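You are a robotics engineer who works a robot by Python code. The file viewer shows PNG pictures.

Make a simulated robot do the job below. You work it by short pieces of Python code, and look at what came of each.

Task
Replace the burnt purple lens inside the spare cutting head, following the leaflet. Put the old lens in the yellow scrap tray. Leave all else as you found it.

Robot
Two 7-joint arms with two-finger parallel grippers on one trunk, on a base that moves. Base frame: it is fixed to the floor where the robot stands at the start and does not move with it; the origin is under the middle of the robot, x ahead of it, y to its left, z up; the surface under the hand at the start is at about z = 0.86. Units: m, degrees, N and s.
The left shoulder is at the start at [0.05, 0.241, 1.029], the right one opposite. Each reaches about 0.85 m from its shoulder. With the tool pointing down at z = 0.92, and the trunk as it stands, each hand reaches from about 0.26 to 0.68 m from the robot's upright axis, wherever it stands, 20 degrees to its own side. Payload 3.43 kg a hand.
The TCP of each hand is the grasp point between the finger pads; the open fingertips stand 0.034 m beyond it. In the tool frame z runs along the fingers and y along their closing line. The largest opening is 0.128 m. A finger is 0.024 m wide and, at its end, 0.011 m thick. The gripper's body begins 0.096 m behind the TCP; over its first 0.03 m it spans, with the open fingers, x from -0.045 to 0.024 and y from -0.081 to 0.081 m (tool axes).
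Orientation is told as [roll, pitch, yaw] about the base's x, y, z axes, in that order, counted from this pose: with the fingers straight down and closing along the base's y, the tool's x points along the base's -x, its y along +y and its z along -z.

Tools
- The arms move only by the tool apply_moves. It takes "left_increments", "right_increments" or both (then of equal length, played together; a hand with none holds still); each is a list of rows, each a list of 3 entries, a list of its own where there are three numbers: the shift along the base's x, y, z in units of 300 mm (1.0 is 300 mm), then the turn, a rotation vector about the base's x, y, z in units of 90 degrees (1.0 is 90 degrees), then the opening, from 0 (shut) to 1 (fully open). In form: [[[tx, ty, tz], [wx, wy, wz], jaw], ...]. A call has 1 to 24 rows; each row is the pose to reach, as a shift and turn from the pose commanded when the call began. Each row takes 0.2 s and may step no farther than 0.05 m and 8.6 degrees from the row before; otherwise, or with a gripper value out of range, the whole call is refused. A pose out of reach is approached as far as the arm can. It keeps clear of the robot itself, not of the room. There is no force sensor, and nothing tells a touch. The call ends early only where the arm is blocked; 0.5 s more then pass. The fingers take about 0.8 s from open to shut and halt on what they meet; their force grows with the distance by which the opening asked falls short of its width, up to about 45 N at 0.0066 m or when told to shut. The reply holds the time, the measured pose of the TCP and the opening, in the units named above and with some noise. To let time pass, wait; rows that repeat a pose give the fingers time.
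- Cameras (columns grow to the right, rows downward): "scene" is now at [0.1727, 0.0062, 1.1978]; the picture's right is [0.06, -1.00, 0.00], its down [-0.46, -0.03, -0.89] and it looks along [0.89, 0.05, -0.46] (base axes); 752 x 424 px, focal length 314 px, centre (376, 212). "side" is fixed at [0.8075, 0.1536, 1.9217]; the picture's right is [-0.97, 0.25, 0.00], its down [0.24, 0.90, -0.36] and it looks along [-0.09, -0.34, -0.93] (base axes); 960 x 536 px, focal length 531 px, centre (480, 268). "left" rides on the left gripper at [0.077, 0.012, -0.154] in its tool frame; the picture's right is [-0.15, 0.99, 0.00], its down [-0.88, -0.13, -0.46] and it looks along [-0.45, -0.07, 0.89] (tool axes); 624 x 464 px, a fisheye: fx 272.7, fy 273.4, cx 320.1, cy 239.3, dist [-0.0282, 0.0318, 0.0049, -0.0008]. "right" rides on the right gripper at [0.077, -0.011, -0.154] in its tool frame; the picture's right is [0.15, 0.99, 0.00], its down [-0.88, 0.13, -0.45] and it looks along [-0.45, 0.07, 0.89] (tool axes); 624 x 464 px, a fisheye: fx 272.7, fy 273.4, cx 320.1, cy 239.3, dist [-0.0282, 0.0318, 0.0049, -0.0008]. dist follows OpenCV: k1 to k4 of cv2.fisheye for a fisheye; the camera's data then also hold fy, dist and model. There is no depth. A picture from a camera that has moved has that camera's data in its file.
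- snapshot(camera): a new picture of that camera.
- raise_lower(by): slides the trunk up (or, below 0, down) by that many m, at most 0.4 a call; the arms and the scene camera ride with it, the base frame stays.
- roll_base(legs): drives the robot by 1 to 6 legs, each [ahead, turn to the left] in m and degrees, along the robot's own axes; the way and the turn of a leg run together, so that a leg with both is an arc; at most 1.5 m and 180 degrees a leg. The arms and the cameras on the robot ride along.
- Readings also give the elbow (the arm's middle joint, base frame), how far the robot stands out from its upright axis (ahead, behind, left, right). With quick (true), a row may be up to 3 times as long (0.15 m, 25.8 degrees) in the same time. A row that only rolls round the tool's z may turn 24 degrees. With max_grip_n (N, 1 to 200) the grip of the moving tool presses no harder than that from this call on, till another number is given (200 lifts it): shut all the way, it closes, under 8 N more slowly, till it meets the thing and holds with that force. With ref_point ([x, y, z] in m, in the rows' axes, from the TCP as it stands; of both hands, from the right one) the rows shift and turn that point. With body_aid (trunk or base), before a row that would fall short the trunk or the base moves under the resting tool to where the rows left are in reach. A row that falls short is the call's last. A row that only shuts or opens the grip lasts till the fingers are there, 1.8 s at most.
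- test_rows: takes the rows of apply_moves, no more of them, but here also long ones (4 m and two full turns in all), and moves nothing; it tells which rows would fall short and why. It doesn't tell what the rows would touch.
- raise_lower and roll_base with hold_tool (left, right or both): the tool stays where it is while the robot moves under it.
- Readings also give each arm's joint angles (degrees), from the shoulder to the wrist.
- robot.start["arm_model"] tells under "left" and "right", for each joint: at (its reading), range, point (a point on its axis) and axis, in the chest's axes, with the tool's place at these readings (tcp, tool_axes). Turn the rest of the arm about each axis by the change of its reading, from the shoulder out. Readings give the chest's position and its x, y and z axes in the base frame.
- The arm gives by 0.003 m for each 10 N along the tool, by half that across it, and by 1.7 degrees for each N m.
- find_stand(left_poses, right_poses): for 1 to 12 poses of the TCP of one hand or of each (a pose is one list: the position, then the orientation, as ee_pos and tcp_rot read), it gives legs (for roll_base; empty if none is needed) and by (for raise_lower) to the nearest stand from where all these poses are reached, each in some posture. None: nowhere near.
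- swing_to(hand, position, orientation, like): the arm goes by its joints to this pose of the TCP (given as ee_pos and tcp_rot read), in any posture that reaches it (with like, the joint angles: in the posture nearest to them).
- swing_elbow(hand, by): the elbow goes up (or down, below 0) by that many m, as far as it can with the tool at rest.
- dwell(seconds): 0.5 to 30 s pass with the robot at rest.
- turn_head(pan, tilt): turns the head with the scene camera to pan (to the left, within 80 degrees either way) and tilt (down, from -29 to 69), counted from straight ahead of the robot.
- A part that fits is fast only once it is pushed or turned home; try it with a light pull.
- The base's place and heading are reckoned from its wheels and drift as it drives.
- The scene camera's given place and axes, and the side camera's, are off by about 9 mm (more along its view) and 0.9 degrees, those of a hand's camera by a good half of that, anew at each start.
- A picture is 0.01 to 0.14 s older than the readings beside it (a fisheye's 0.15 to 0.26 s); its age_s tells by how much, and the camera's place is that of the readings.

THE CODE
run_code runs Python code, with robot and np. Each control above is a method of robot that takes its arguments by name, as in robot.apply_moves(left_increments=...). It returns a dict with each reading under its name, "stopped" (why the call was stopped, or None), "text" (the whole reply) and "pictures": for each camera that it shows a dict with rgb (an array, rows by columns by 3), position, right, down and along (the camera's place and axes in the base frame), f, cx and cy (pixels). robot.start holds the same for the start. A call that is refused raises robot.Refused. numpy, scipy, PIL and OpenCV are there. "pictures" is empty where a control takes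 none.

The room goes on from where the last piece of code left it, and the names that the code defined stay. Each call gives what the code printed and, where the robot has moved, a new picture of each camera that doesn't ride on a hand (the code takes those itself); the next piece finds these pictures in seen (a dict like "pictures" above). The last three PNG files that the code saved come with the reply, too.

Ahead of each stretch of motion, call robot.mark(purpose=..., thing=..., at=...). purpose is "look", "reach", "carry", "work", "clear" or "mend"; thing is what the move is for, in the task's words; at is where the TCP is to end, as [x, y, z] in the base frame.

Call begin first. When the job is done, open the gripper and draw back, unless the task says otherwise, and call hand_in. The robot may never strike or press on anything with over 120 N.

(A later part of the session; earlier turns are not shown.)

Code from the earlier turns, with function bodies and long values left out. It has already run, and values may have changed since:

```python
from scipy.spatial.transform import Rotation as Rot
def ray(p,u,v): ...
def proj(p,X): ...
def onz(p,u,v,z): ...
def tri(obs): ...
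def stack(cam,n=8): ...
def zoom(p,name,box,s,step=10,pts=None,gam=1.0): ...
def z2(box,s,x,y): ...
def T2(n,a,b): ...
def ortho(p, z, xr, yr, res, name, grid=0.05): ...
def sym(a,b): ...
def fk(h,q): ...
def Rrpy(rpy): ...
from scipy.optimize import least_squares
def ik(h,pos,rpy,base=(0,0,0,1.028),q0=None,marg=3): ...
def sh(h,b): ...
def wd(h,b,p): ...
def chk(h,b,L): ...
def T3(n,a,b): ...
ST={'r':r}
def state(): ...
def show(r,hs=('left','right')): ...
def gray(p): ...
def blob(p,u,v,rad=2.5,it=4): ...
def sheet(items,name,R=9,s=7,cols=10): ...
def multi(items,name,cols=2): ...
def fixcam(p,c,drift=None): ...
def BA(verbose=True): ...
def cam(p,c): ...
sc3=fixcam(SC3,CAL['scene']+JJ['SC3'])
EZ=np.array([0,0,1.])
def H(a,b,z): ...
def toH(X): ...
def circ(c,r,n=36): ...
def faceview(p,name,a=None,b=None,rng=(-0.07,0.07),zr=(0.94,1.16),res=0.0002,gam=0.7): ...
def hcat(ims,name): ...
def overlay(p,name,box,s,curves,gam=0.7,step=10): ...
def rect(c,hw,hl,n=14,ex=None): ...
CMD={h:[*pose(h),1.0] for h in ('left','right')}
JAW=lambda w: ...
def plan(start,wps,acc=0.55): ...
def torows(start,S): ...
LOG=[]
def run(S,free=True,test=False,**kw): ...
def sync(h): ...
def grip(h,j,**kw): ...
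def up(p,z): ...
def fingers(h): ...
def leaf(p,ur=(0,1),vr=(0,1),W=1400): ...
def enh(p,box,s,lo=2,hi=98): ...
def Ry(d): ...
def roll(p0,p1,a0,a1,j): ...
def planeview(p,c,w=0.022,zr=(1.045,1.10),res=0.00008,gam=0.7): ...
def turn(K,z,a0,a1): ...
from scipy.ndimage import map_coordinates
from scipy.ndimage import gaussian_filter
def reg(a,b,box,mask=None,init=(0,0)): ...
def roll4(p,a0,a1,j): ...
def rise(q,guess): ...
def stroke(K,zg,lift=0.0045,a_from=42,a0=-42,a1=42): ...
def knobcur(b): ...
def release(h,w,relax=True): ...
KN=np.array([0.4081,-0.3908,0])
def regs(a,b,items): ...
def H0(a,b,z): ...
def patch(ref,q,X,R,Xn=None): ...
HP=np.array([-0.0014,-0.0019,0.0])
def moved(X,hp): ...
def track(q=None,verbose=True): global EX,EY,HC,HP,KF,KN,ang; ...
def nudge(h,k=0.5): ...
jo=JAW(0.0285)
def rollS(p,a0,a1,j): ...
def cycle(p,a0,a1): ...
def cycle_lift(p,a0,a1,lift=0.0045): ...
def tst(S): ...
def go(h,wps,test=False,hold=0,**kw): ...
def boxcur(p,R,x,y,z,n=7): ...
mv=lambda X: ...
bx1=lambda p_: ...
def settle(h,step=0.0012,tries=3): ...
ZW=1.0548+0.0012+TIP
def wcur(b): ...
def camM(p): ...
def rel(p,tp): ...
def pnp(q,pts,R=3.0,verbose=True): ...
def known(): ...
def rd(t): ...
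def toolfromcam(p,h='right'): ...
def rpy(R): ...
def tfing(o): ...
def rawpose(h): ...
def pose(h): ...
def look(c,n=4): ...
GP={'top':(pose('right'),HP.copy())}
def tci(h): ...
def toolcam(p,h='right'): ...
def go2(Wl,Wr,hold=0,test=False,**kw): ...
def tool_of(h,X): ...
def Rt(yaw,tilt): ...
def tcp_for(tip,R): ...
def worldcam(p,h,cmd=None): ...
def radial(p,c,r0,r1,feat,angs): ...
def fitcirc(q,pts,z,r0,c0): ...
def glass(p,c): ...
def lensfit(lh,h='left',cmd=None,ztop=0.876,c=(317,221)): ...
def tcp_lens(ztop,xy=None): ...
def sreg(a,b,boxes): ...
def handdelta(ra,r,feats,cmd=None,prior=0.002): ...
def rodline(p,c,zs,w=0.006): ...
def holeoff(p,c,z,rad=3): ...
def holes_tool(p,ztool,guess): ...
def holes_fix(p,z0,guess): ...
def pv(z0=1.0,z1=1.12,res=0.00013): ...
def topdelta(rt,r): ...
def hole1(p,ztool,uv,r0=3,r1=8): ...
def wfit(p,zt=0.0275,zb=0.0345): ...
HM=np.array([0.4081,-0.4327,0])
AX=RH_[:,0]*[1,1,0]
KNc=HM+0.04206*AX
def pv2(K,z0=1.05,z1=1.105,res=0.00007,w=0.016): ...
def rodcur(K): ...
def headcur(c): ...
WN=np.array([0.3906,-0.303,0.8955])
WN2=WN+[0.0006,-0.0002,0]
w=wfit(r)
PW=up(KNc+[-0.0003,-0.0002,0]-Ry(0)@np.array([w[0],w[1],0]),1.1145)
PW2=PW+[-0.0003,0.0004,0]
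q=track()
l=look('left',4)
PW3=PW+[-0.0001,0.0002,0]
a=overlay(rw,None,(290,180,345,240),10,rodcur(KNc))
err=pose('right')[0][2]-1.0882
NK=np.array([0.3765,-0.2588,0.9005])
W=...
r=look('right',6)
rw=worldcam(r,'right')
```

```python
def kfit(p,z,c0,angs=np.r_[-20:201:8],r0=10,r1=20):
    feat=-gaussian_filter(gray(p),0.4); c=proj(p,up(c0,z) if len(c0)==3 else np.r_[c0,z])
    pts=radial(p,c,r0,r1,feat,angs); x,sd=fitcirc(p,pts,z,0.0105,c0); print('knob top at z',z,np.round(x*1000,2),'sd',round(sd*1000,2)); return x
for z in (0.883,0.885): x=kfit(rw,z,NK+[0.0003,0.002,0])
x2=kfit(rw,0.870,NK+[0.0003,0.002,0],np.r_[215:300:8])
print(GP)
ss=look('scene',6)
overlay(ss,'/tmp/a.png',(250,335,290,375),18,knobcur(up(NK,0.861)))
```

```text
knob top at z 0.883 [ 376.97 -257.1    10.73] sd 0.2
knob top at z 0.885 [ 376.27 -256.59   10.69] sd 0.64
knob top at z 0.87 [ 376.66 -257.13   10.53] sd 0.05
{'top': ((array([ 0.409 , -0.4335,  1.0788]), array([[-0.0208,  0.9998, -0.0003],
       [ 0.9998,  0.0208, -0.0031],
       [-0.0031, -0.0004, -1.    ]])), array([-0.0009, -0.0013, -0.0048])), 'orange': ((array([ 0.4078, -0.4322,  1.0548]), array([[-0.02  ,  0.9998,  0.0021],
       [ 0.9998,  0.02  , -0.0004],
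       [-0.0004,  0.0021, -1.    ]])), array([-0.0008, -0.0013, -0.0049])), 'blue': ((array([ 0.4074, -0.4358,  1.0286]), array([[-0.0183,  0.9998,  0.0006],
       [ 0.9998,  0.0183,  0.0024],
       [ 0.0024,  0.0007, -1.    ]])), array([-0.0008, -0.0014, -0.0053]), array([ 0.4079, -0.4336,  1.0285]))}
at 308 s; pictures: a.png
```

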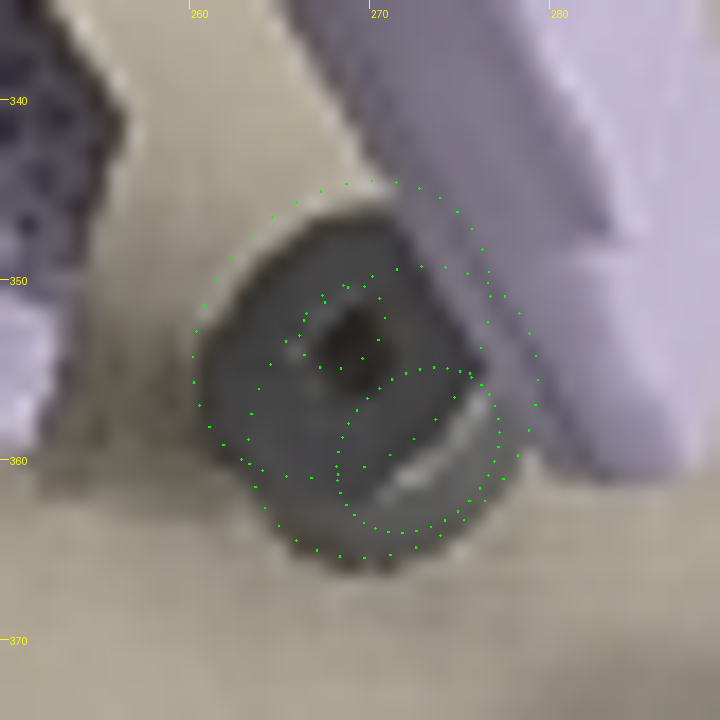

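```python
NK2=np.array([0.3768,-0.2571,0.9005])
go('right',[dict(p=NK2,v=0.06,j=JAW(0.03))])
grip('right',0.0,max_grip_n=200)
r=look('right',6); t=toolcam(r)
def kin(t,zt=0.0175,zb=0.0305):
    feat=-gaussian_filter(gray(t),0.4)
    lo=radial(t,proj(t,np.array([0,0,zt])),10,20,feat,np.r_[50:140:6]); hi=radial(t,proj(t,np.array([0,0,zb])),10,20,feat,np.r_[235:320:6])
    P=np.vstack([[onz(t,a,b,zt) for a,b in lo],[onz(t,a,b,zb) for a,b in hi]])
    s=least_squares(lambda x:np.hypot(P[:,0]-x[0],P[:,1]-x[1])-x[2],[0,0,0.0105],loss='soft_l1',f_scale=0.0002,x_scale=0.001)
    print('knob in tool mm',np.round(s.x*1000,2),'sd',np.round(np.std(s.fun)*1000,2)); return s.x
k=kin(t)
kc=lambda k:[circ(np.array([k[0],k[1],z]),k[2]) for z in (0.0175,0.0305)]+[circ(np.array([k[0],k[1],0.0175]),0.0033,16)]
overlay(t,'/tmp/a.png',(285,185,350,250),12,kc(k))
```

```text
t 309.2 right rows 3 pos [ 0.3764 -0.2587  0.9008] err mm [-0.4 -1.6  0.3] deg [-0.1  0.1  0.2] open 0.0321 q [  99  -16 -104   86  -80   75  -82] 
t 309.9 right rows 1 pos [ 0.3764 -0.2587  0.9008] err mm [-0.4 -1.6  0.3] deg [-0.1  0.   0.2] open 0.0201 q [  99  -16 -104   86  -80   75  -82] 
knob in tool mm [-0.54 -0.11 10.7 ] sd 0.07
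at 310 s; pictures: scene, side, a.png
```

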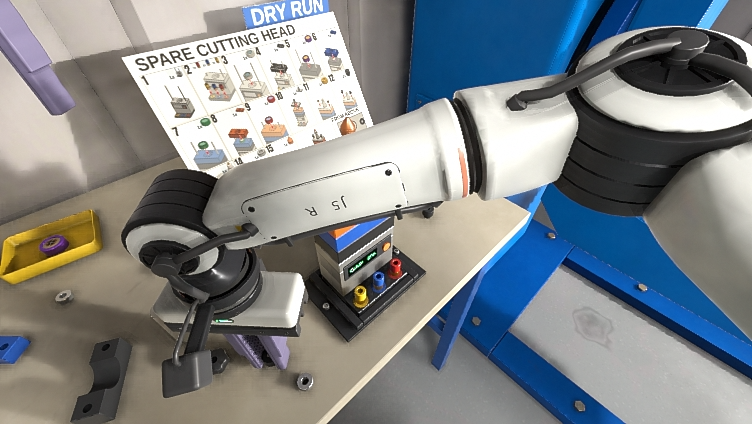

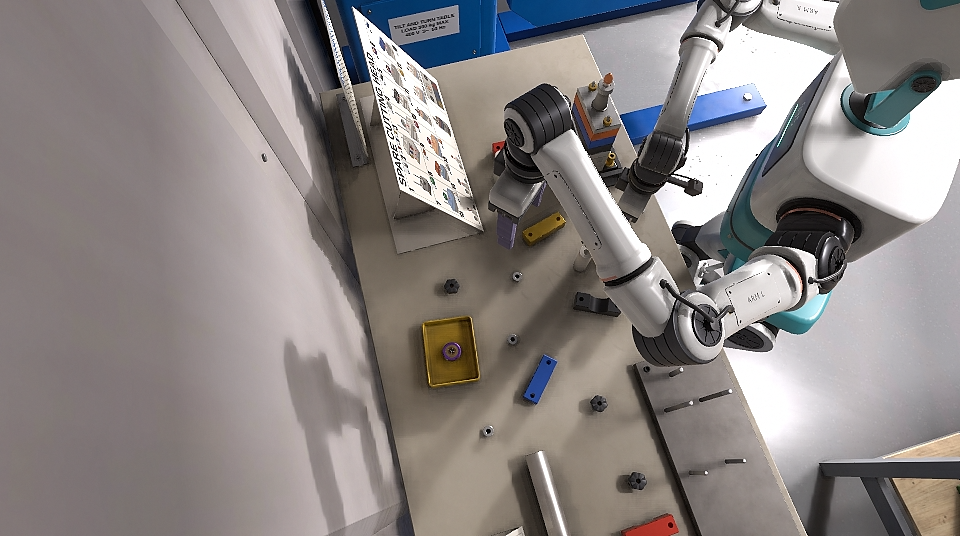

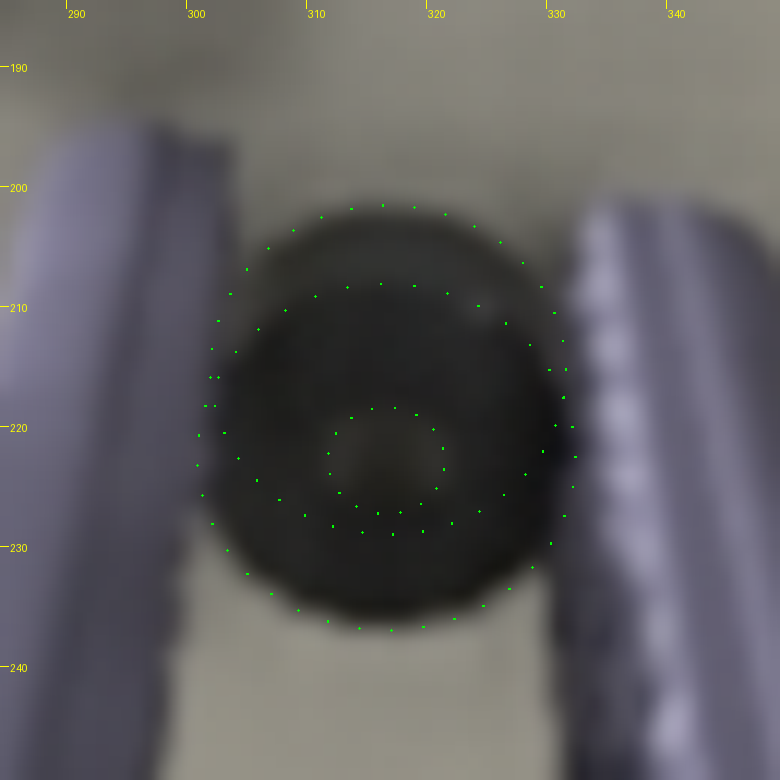

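```python
KNk=np.array([0.4070,-0.3908,0])
PK=up(KNk-Ry(44)@np.array([k[0],k[1],0]),1.120)
robot.mark(purpose='carry',thing='black knob',at=up(PK,1.106).tolist())
W=[dict(p=up(NK2,0.925),v=0.1,r=0.0),dict(p=up(NK2,1.0),r=0.04),dict(p=[0.412,-0.30,1.128],r=0.04),dict(p=up(PK,1.135),r=0.012,v=0.18),dict(p=PK,v=0.05)]
go('right',W,hold=2)
r=look('right',6); q=track(); l=look('left',6); lw=worldcam(l,'left'); rw=worldcam(r,'right')
pv2(KN,1.05,1.11,0.00007,0.02); kin(toolcam(r))
kw=lambda K,zb:[circ(up(K,zb),0.006,24),circ(up(K,zb+0.009),0.0107),circ(up(K,zb+0.022),0.0107)]
hcat([overlay(rw,None,(280,175,355,250),9,rodcur(KNk)+wcur(up(KNk,1.055))+[rect(up(HM,1.055),0.028,0.051,40,np.cross(AX,EZ))]),overlay(q,None,(295,150,350,210),11,kw(KN,1.0805)+rodcur(KN))],'/tmp/b.png')
```

```text
t 312.8 right rows 14 pos [ 0.4059 -0.3896  1.1197] err mm [-0.8  0.8 -0.3] deg [-0.1  0.1  0.1] open 0.0201 q [ 114   -5  -87   67  -68  100 -107] 
track: static 12 head 7 shift mm [-0.8463 -1.3168] yaw -0.31 rms px 0.04 KN [ 0.407  -0.3916] KF [ 0.4086 -0.4756]
knob in tool mm [ 0.9   0.1  12.06] sd 1.48
at 313 s; pictures: scene, side, a.png, b.png
```

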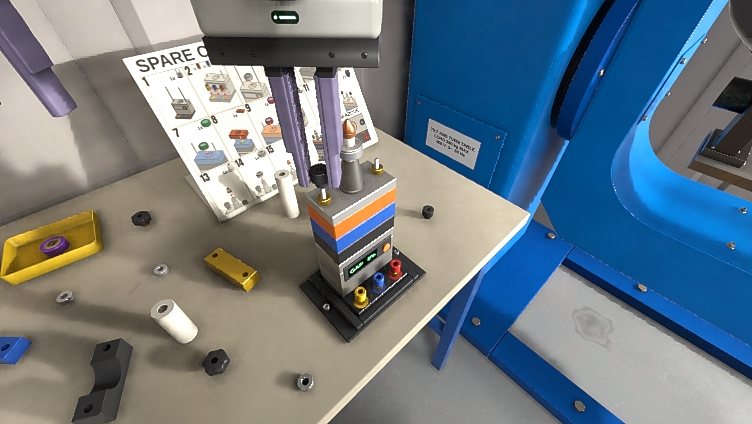

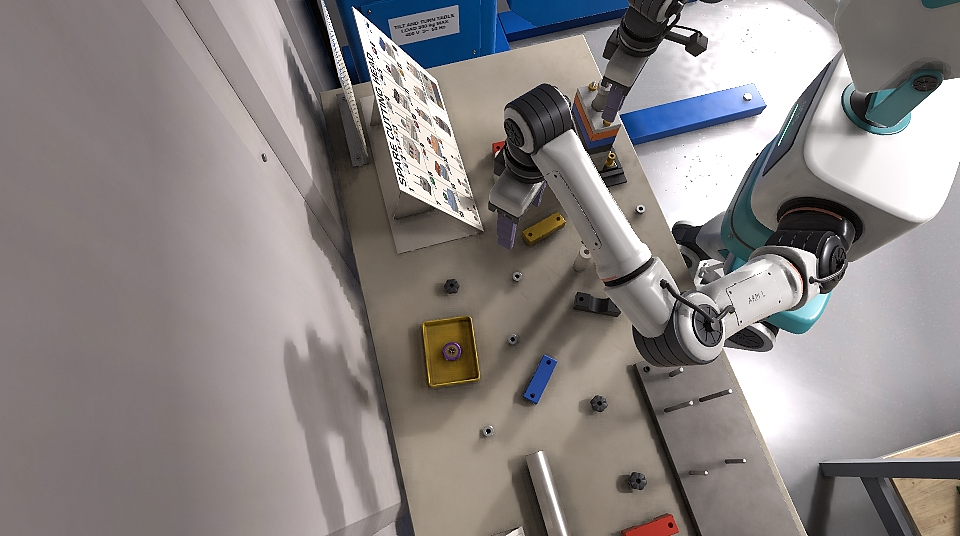

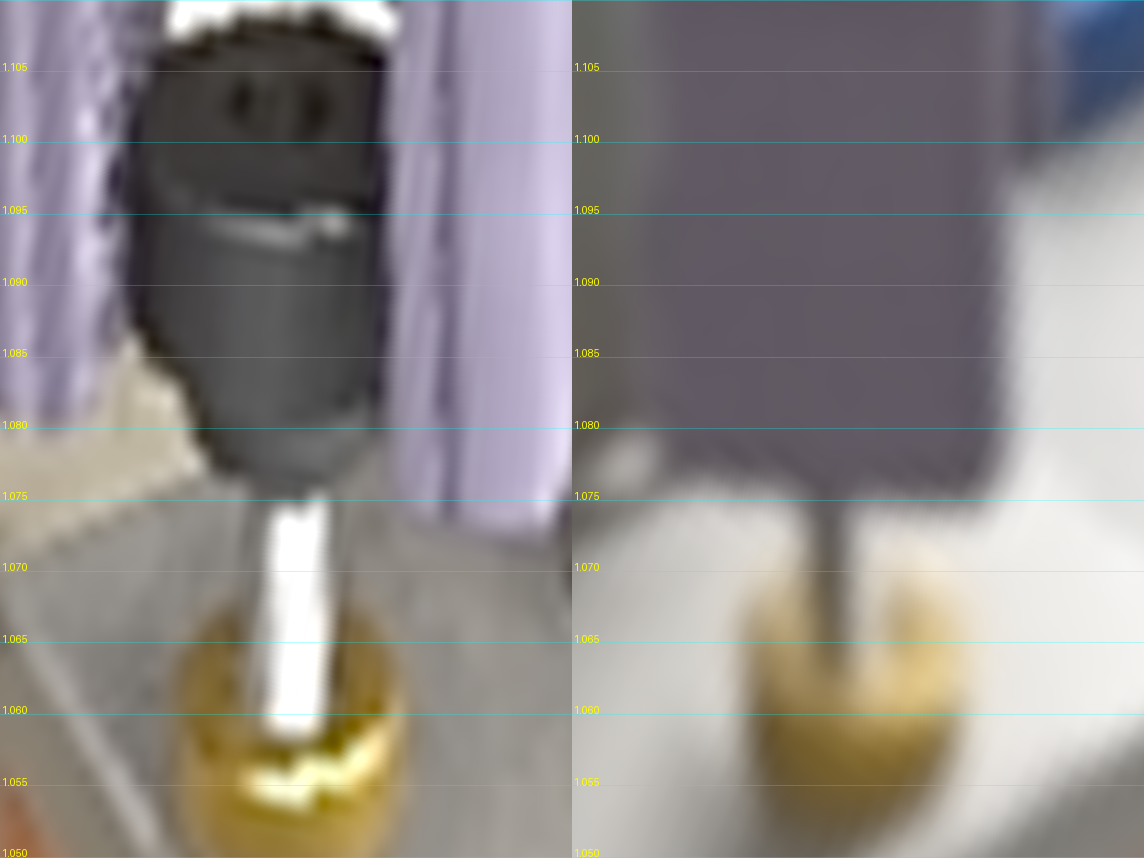

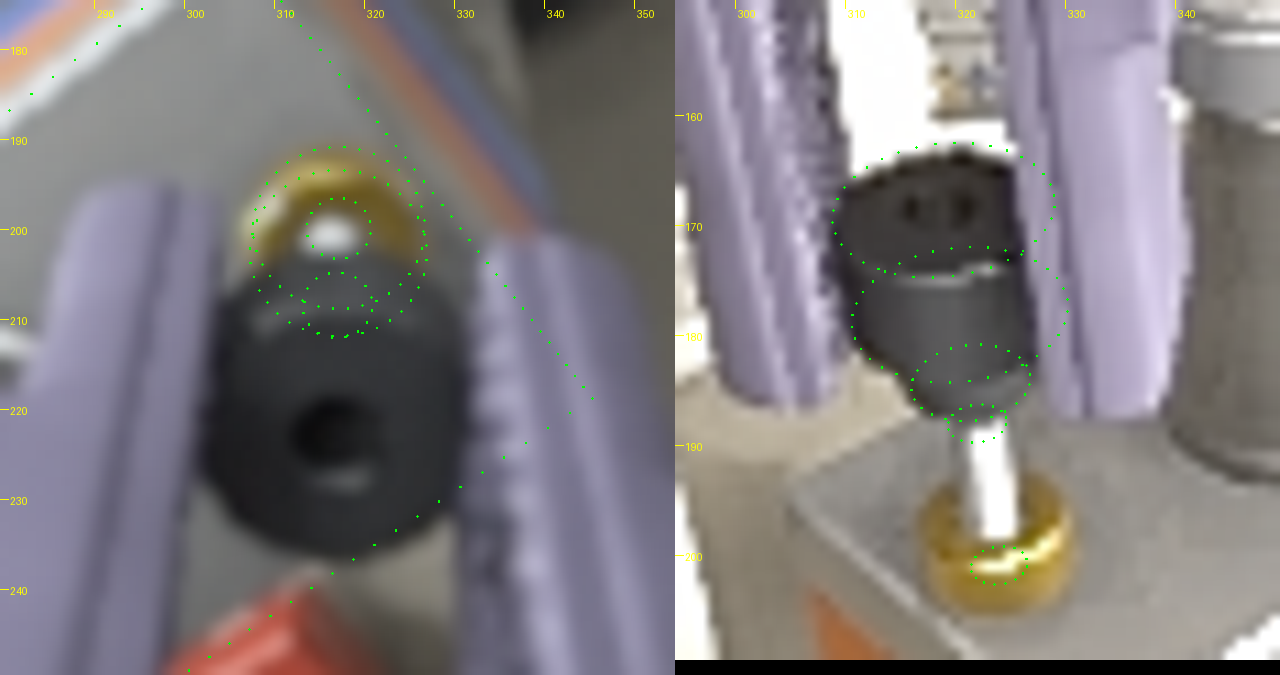

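```python
PK2=PK+[-0.00025,-0.00035,0]
go('right',[dict(p=up(PK2,1.1165),v=0.015,r=0.0),dict(p=up(PK2,1.1100),v=0.012)],hold=2)
r=look('right',6); q=track(); l=look('left',4); lw=worldcam(l,'left'); rw=worldcam(r,'right')
pv2(KN,1.05,1.11,0.00007,0.02)
hcat([overlay(toolcam(r),None,(280,175,355,250),9,kc(k)),overlay(q,None,(295,150,350,210),11,kw(KN,1.0705)+rodcur(KN))],'/tmp/b.png')
```

```text
t 314.3 right rows 7 pos [ 0.4058 -0.3908  1.1099] err mm [-0.7 -0.1 -0.1] deg [-0.1  0.2  0.1] open 0.0201 q [ 113   -4  -87   68  -69   99 -107] 
track: static 12 head 7 shift mm [-0.839  -1.3387] yaw -0.31 rms px 0.05 KN [ 0.407  -0.3916] KF [ 0.4086 -0.4756]
at 314 s; pictures: scene, side, a.png, b.png
```

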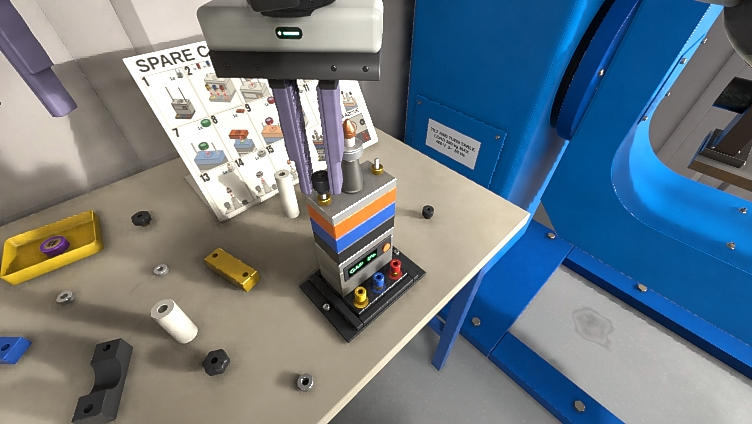

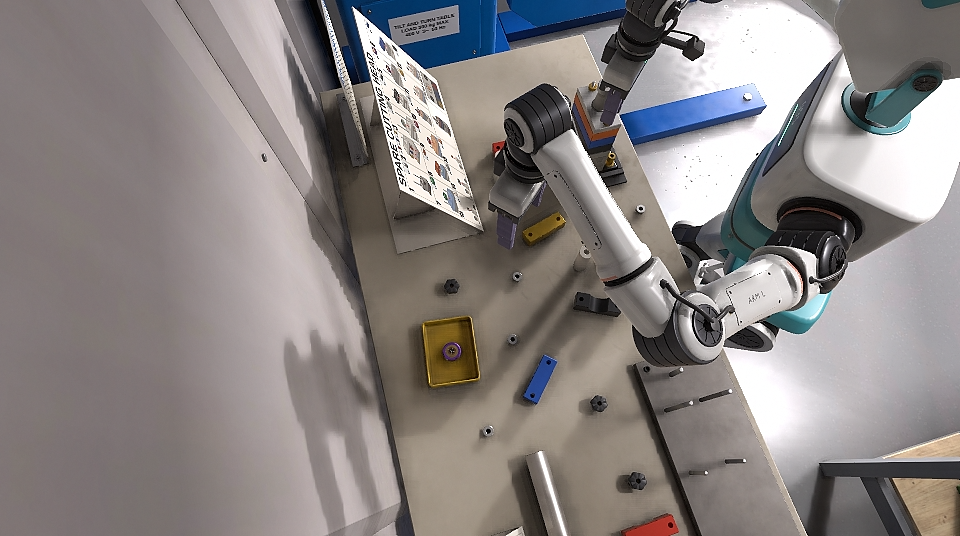

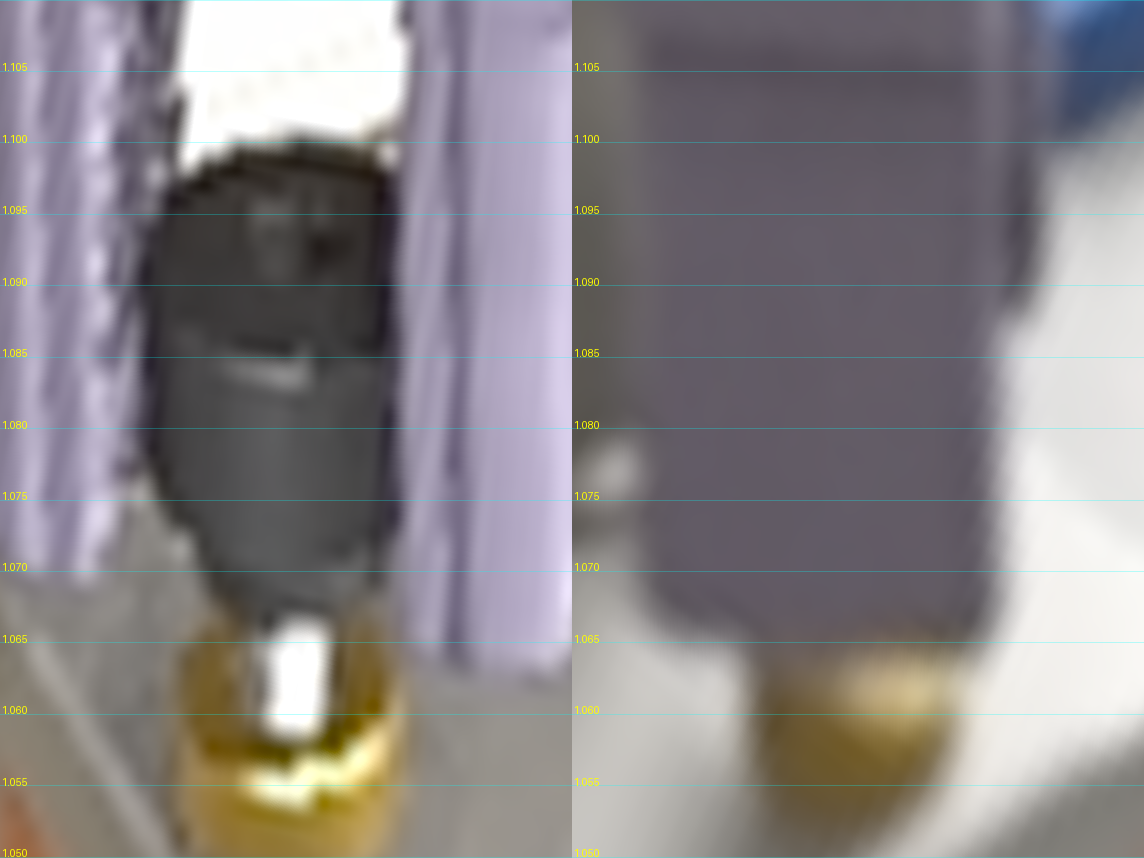

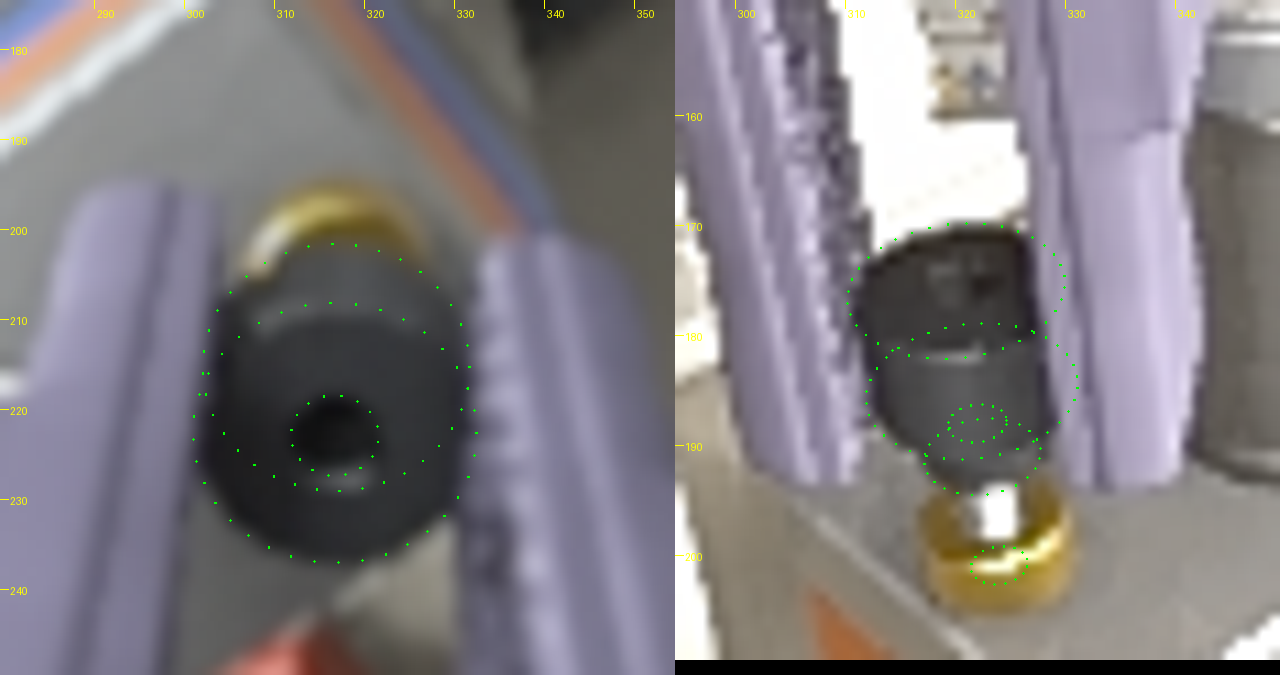

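```python
PN=np.array([0.4068,-0.3910,0])
robot.mark(purpose='work',thing='black knob',at=up(PN,1.1035).tolist())
go('right',[dict(p=up(PK2,1.1035),v=0.012)],hold=1)
q0=track()
pS=up(PN,1.1033)
run({'right':[(pS,Ry(37),0.0)]+rollS(pS,37,-44,0.0)})
q=track(); r=look('right',6)
hcat([overlay(q0,None,(295,150,350,210),11,kw(KN,1.067)),overlay(q,None,(295,150,350,210),11,kw(KN,1.067))],'/tmp/a.png')
overlay(toolcam(r),'/tmp/b.png',(280,175,355,250),9,kc(k))
```

```text
t 315.2 right rows 4 pos [ 0.4075 -0.3908  1.1062] err mm [ 1.1 -0.2  2.7] deg [0.  0.1 0.1] open 0.0201 q [ 112   -4  -87   69  -69   99 -106] 
track: static 12 head 7 shift mm [-0.8923 -1.3295] yaw -0.29 rms px 0.06 KN [ 0.407  -0.3916] KF [ 0.4086 -0.4756]
t 316.6 right rows 5 pos [ 0.409  -0.391   1.1052] err mm [2.2 0.  1.9] deg [ 0.1 -0.   0. ] open 0.0201 q [120  -5 -97  68 -59  92 -22] 
track: static 12 head 7 shift mm [-0.9204 -1.257 ] yaw -0.24 rms px 0.08 KN [ 0.4069 -0.3916] KF [ 0.4086 -0.4755]
at 317 s; pictures: scene, side, a.png, b.png
```

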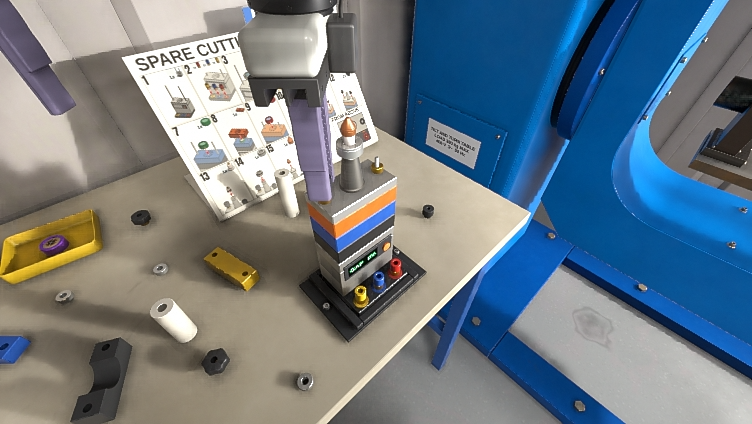

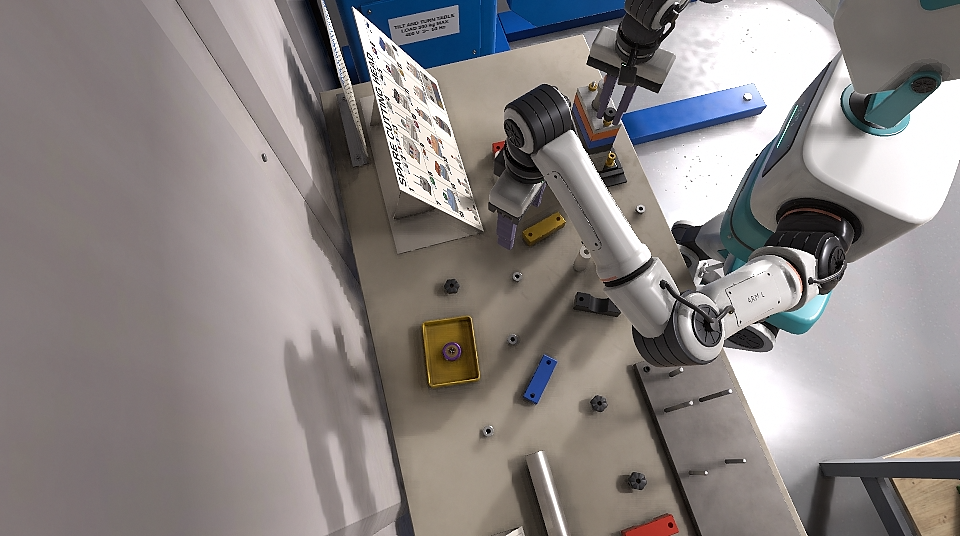

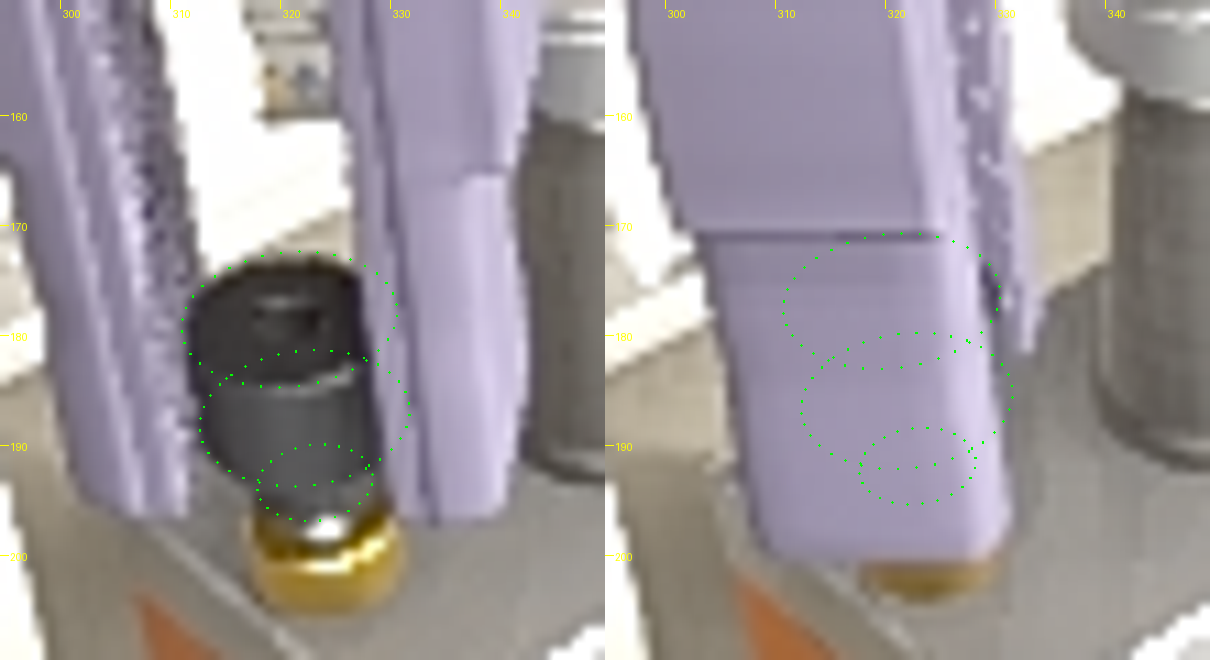

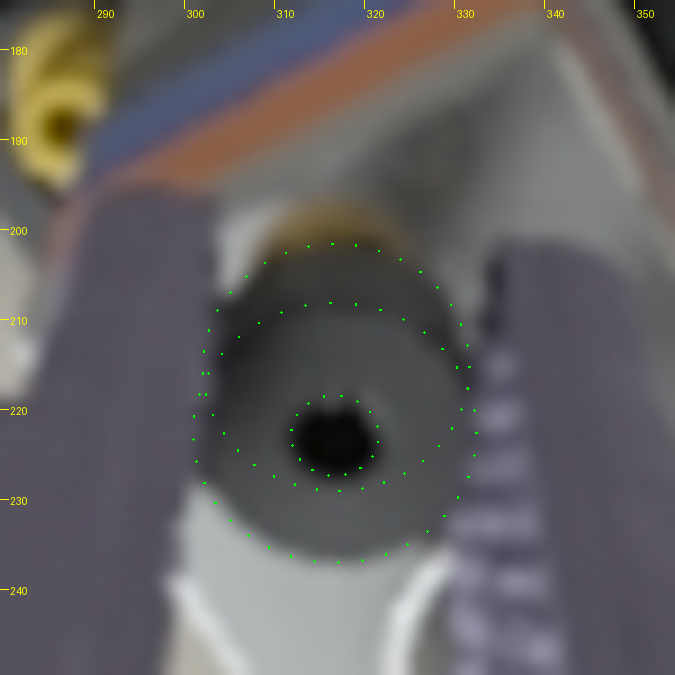

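```python
def back(p,lift=False):
    S=[(CMD['right'][0] if lift is None else (p-[0,0,0.002] if lift else p),Ry(-44),jo)]
    return S+([(p,Ry(-37),jo)]+rollS(p,-37,44,jo) if lift is not False else rollS(p,-44,44,jo))
def stroke(p,press=False):
    if press:
        p2=p-[0,0,0.002]; return [(p,Ry(44),0.0),(p2,Ry(37),0.0)]+rollS(p2,37,-44,0.0)
    return [(p,Ry(44),0.0)]+rollS(p,44,-44,0.0)
def knobz(q,K,name=None):
    # top back edge of the knob head in the scene picture -> height of the top face
    d=up(K,0)-up(q['position'],0); d/=np.linalg.norm(d); e=np.array([d[1],-d[0],0]); g=gaussian_filter(gray(q),0.3); zs=np.arange(1.078,1.096,0.0001); prof=0
    for a in np.radians(np.linspace(-25,25,11)):
        P=up(K,0)+0.0107*(np.cos(a)*d+np.sin(a)*e)+zs[:,None]*EZ; uv=proj(q,P); prof=prof+map_coordinates(g,[uv[:,1],uv[:,0]],order=3)/11
    gr=np.gradient(prof).clip(0); i=gr.argmax(); m=np.abs(zs-zs[i])<0.0015; return (zs[m]*gr[m]**2).sum()/(gr[m]**2).sum()
print('start',knobz(q0,KN),'original',knobz(sc3,H0N if 'H0N' in globals() else KN+[0.0008,0.0013,0]))
pN=up(PN,1.1053); nN=1
run({'right':back(pN,None)+stroke(pN,True)+back(pN,True)}); nN+=1
q=track(); print(nN,knobz(q,KN))
run({'right':(stroke(pN,True)+back(pN,True))*2}); nN+=2
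q=track(); print(nN,knobz(q,KN))
hcat([overlay(q0,None,(295,150,350,210),11,kw(KN,1.067)),overlay(q,None,(295,150,350,210),11,kw(KN,1.067))],'/tmp/a.png')
```

```text
start 1.0887996054447608 original 1.0846574861306917
t 322.3 right rows 18 pos [ 0.4059 -0.3919  1.106 ] err mm [-0.9 -0.9  0.7] deg [ 0.1  0.  -0. ] open 0.0280 q [ 112   -4  -87   68  -69   99 -106] 
track: static 12 head 7 shift mm [-0.9703 -1.2821] yaw -0.16 rms px 0.05 KN [ 0.4068 -0.3916] KF [ 0.4086 -0.4756]
2 1.088305357863192
t 329.6 right rows 24 pos [ 0.4067 -0.3914  1.1051] err mm [-0.1 -0.4 -0.2] deg [ 0.3 -0.1  0.1] open 0.0286 q [ 113   -4  -87   68  -69   99 -107] 
track: static 12 head 7 shift mm [-1.027  -1.2896] yaw -0.18 rms px 0.07 KN [ 0.4067 -0.3916] KF [ 0.4085 -0.4756]
4 1.0876756310868383
at 330 s; pictures: scene, side, a.png
```

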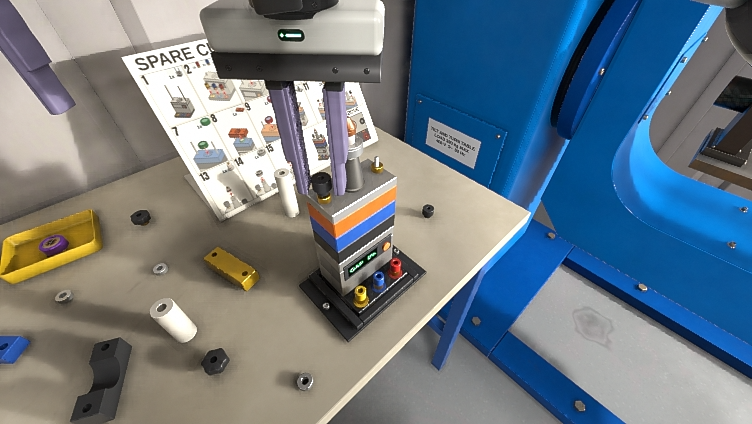

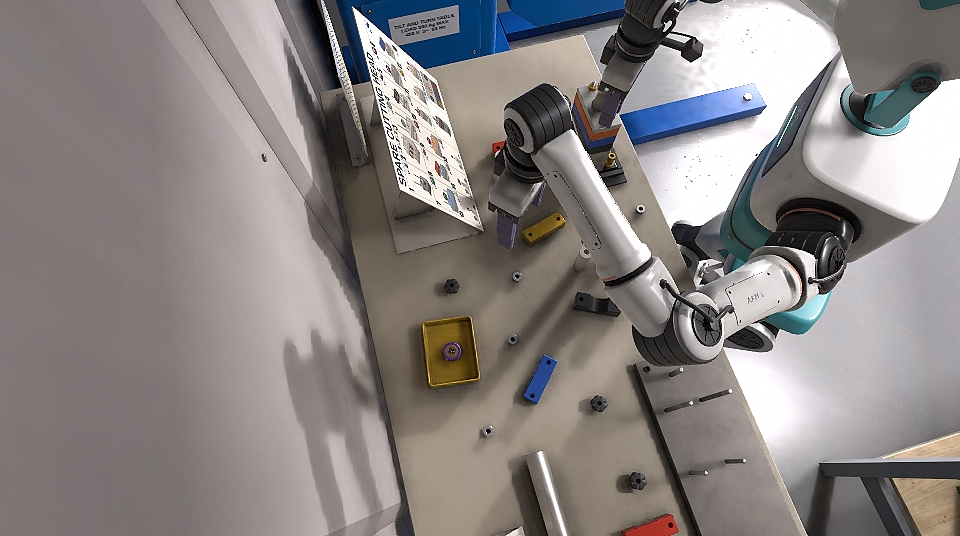

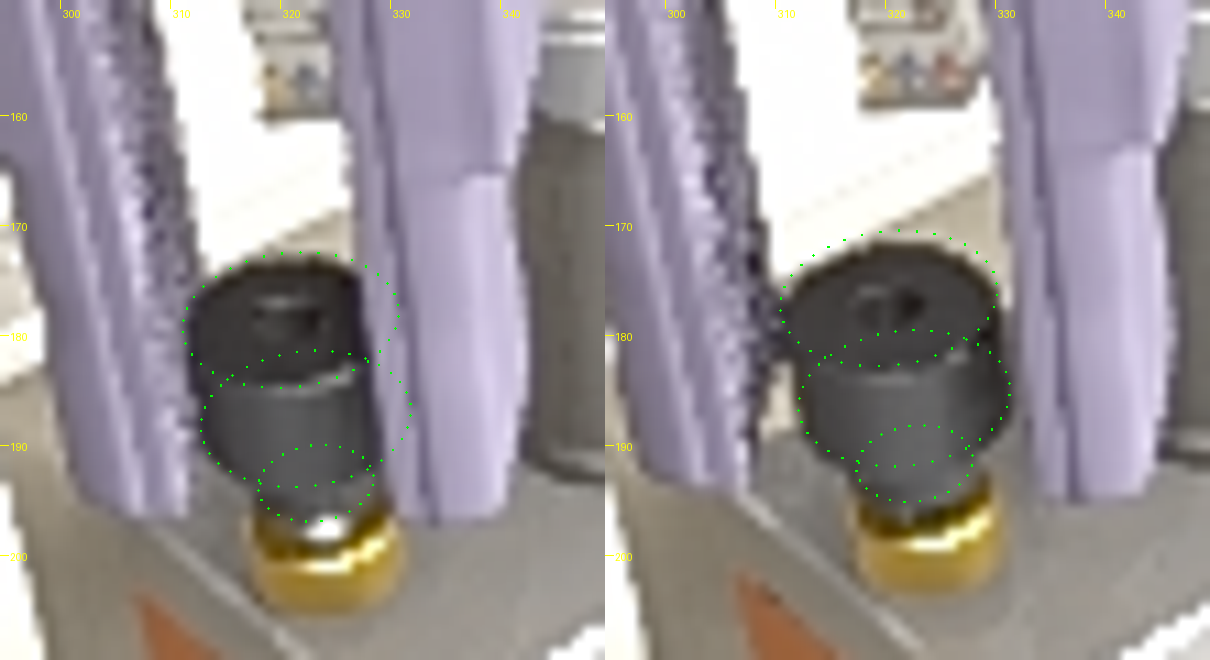

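```python
pN=up(PN,1.1045)
first=True
for i in range(5):
    S=(stroke(pN)+back(pN))*2
    run({'right':S}); nN+=2
    q=track(); z=knobz(q,KN); print(nN,'knob top %.4f'%z)
    if z<1.0852: break
overlay(q,'/tmp/a.png',(295,150,350,210),11,kw(KN,1.063))
```

```text
t 335.9 right rows 20 pos [ 0.406  -0.3925  1.1049] err mm [-0.8 -1.5  0.4] deg [ 0.1 -0.1  0.1] open 0.0286 q [ 112   -4  -87   69  -70   99 -106] 
track: static 12 head 7 shift mm [-0.9473 -1.2819] yaw -0.08 rms px 0.07 KN [ 0.4068 -0.3916] KF [ 0.4087 -0.4756]
6 knob top 1.0871
t 342.4 right rows 20 pos [ 0.4058 -0.3913  1.1047] err mm [-1.  -0.3  0.2] deg [ 0.1 -0.1  0. ] open 0.0288 q [ 112   -4  -87   69  -70   99 -106] 
track: static 12 head 7 shift mm [-1.0805 -1.1838] yaw -0.07 rms px 0.06 KN [ 0.4066 -0.3915] KF [ 0.4086 -0.4755]
8 knob top 1.0865
t 348.9 right rows 20 pos [ 0.4065 -0.3913  1.1041] err mm [-0.3 -0.3 -0.4] deg [-0.   0.1  0.1] open 0.0288 q [ 113   -4  -87   68  -69   99 -107] 
track: static 12 head 7 shift mm [-1.1288 -1.2583] yaw -0.17 rms px 0.08 KN [ 0.4066 -0.3916] KF [ 0.4084 -0.4755]
10 knob top 1.0859
t 355.2 right rows 20 pos [ 0.4056 -0.3915  1.104 ] err mm [-1.2 -0.5 -0.5] deg [ 0.1 -0.  -0. ] open 0.0287 q [ 112   -4  -87   68  -70   99 -106] 
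track: static 12 head 7 shift mm [-1.1242 -1.2491] yaw -0.02 rms px 0.06 KN [ 0.4065 -0.3915] KF [ 0.4086 -0.4755]
12 knob top 1.0856
t 361.5 right rows 20 pos [ 0.4055 -0.3915  1.1039] err mm [-1.3 -0.5 -0.6] deg [0.  0.  0.2] open 0.0287 q [ 112   -4  -86   68  -70  100 -106] 
track: static 12 head 7 shift mm [-1.2298 -1.2527] yaw 0.01 rms px 0.05 KN [ 0.4064 -0.3915] KF [ 0.4085 -0.4755]
14 knob top 1.0852
at 361 s; pictures: scene, side, a.png
```

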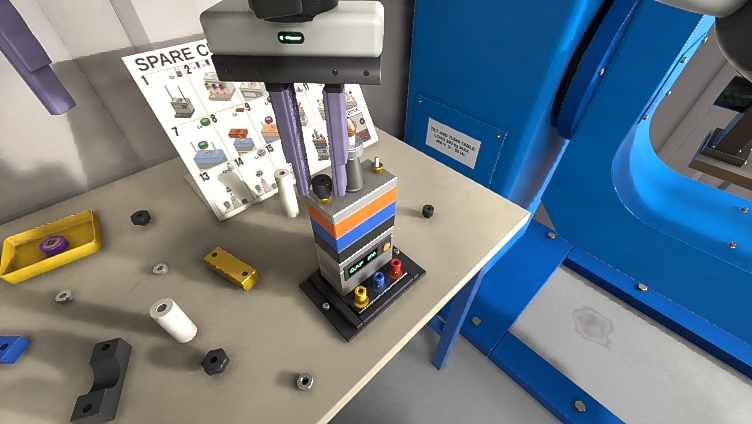

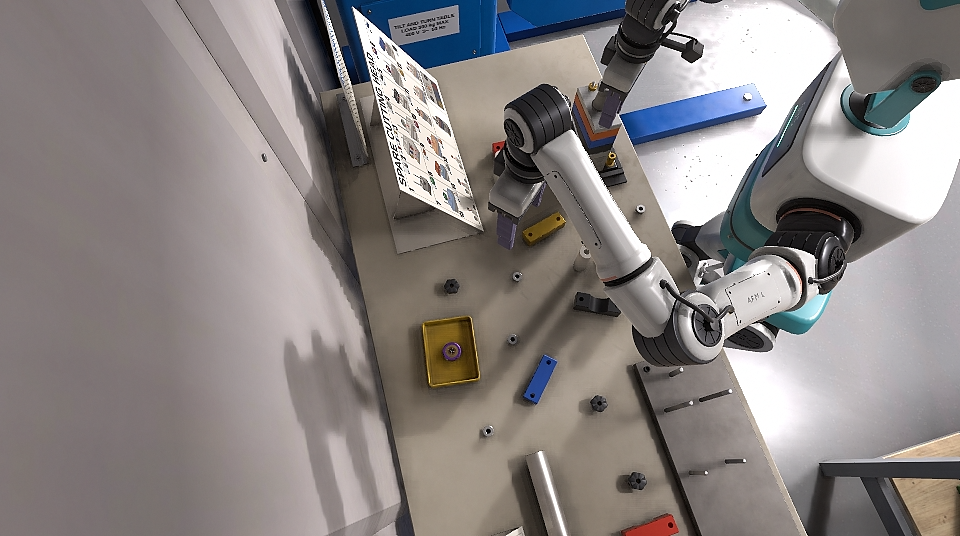

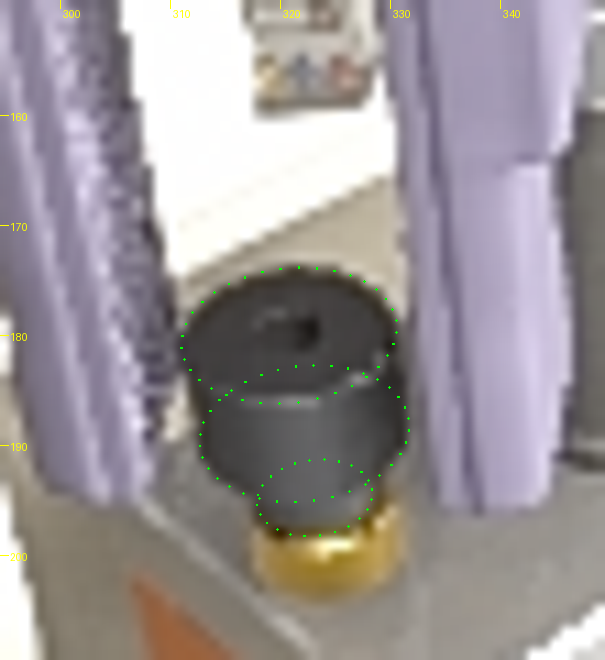

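```python
def lagz(): 
    p,R=pose('right'); return np.degrees(Rot.from_matrix(R@CMD['right'][1].T).as_rotvec())[2]
S=stroke(pN)
for i in range(3):
    run({'right':S}); nN+=1
    y0=HP[2]; q=track(); lg=lagz(); print(nN,'lag %.2f'%lg,'head yaw change %.2f'%np.degrees(HP[2]-y0),'open',ST['r']['right_opening'])
    if lg>0.6 or abs(np.degrees(HP[2]-y0))>0.5 or i==2: break
    S=back(pN)+stroke(pN)
r=look('right',4); overlay(toolcam(r),'/tmp/a.png',(270,165,365,260),8,[])
```

```text
t 363.3 right rows 5 pos [ 0.4069 -0.3918  1.1038] err mm [ 0.1 -0.8 -0.7] deg [ 0.1 -0.  -0.1] open 0.0206 q [117  -4 -95  69 -62  94 -20] 
track: static 12 head 7 shift mm [-1.2091 -1.323 ] yaw -0.01 rms px 0.04 KN [ 0.4064 -0.3916] KF [ 0.4085 -0.4756]
15 lag -0.14 head yaw change -0.03 open 0.0206
t 367.0 right rows 10 pos [ 0.4067 -0.3919  1.1044] err mm [-0.1 -0.9 -0.1] deg [ 0.2 -0.  -0.1] open 0.0205 q [117  -4 -94  69 -63  94 -20] 
track: static 12 head 7 shift mm [-1.3052 -1.1397] yaw 0.01 rms px 0.08 KN [ 0.4063 -0.3914] KF [ 0.4084 -0.4754]
16 lag -0.07 head yaw change 0.03 open 0.0205
t 370.7 right rows 10 pos [ 0.4077 -0.3905  1.1048] err mm [0.9 0.5 0.3] deg [0.1 0.1 0.2] open 0.0207 q [117  -4 -94  69 -63  94 -20] 
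track: static 12 head 7 shift mm [-1.2697 -1.299 ] yaw -0.00 rms px 0.05 KN [ 0.4064 -0.3916] KF [ 0.4084 -0.4756]
17 lag 0.17 head yaw change -0.01 open 0.0207
at 371 s; pictures: scene, side, a.png
```

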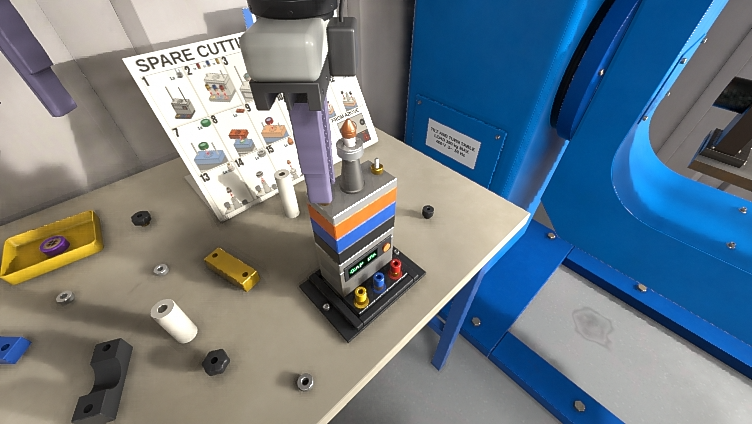

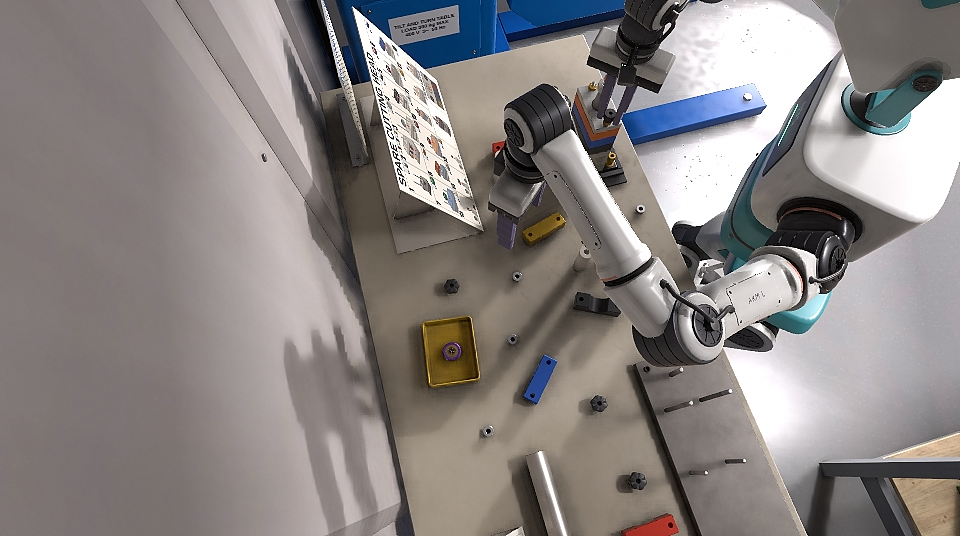

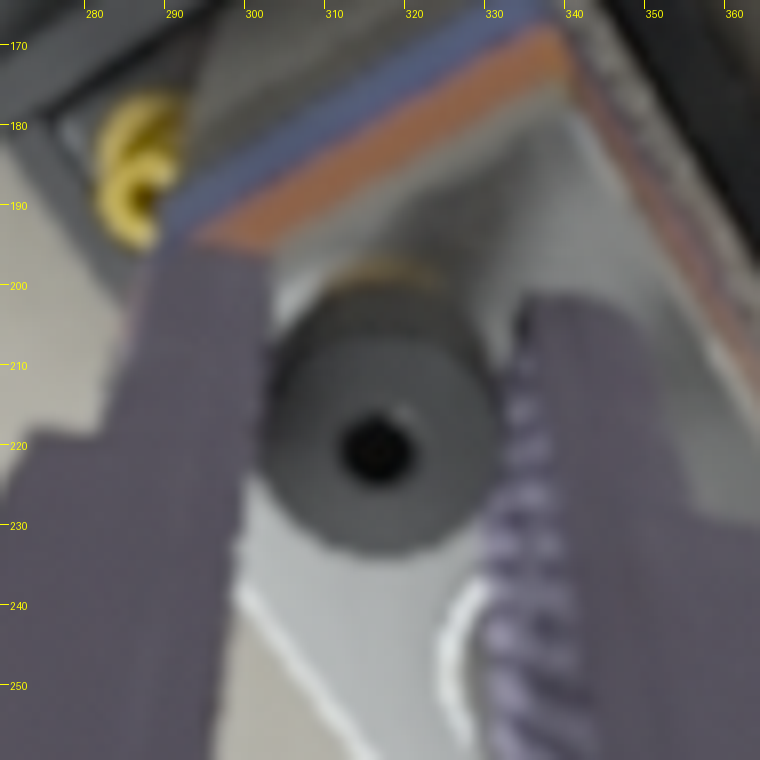

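```python
r17=look('right',6)
run({'right':back(pN)})
q=track(look('scene',12)); print(nN,'knob top %.4f'%knobz(q,KN)); q17=q; rr17=look('right',8)
hcat([overlay(sc3,None,(300,160,345,210),14,[]),overlay(q,None,(300,160,345,210),14,[])],'/tmp/a.png')
print([ (round(r_['t'],1), np.round(r_['right_joint angles'],2)[-1], np.round(r_['right_tcp_rot'],2).tolist() if 'right_tcp_rot' in r_ else None) for r_ in LOG[-5:]])
```

```text
t 372.4 right rows 5 pos [ 0.407  -0.3916  1.1039] err mm [ 0.2 -0.6 -0.6] deg [ 0.3 -0.2 -0.1] open 0.0287 q [ 111   -4  -85   69  -71  100 -106] 
track: static 12 head 7 shift mm [-1.2564 -1.2537] yaw 0.05 rms px 0.06 KN [ 0.4063 -0.3916] KF [ 0.4085 -0.4755]
17 knob top 1.0843
[(361.5, np.float64(-106.4), [-0.1, 0.1, -44.4]), (363.3, np.float64(-20.5), [-0.2, 0.1, -132.7]), (367.0, np.float64(-20.2), [-0.2, 0.2, -132.7]), (370.7, np.float64(-20.5), [-0.2, 0.1, -132.4]), (372.4, np.float64(-105.9), [0.3, 0.1, -44.6])]
at 372 s; pictures: scene, side, a.png
```

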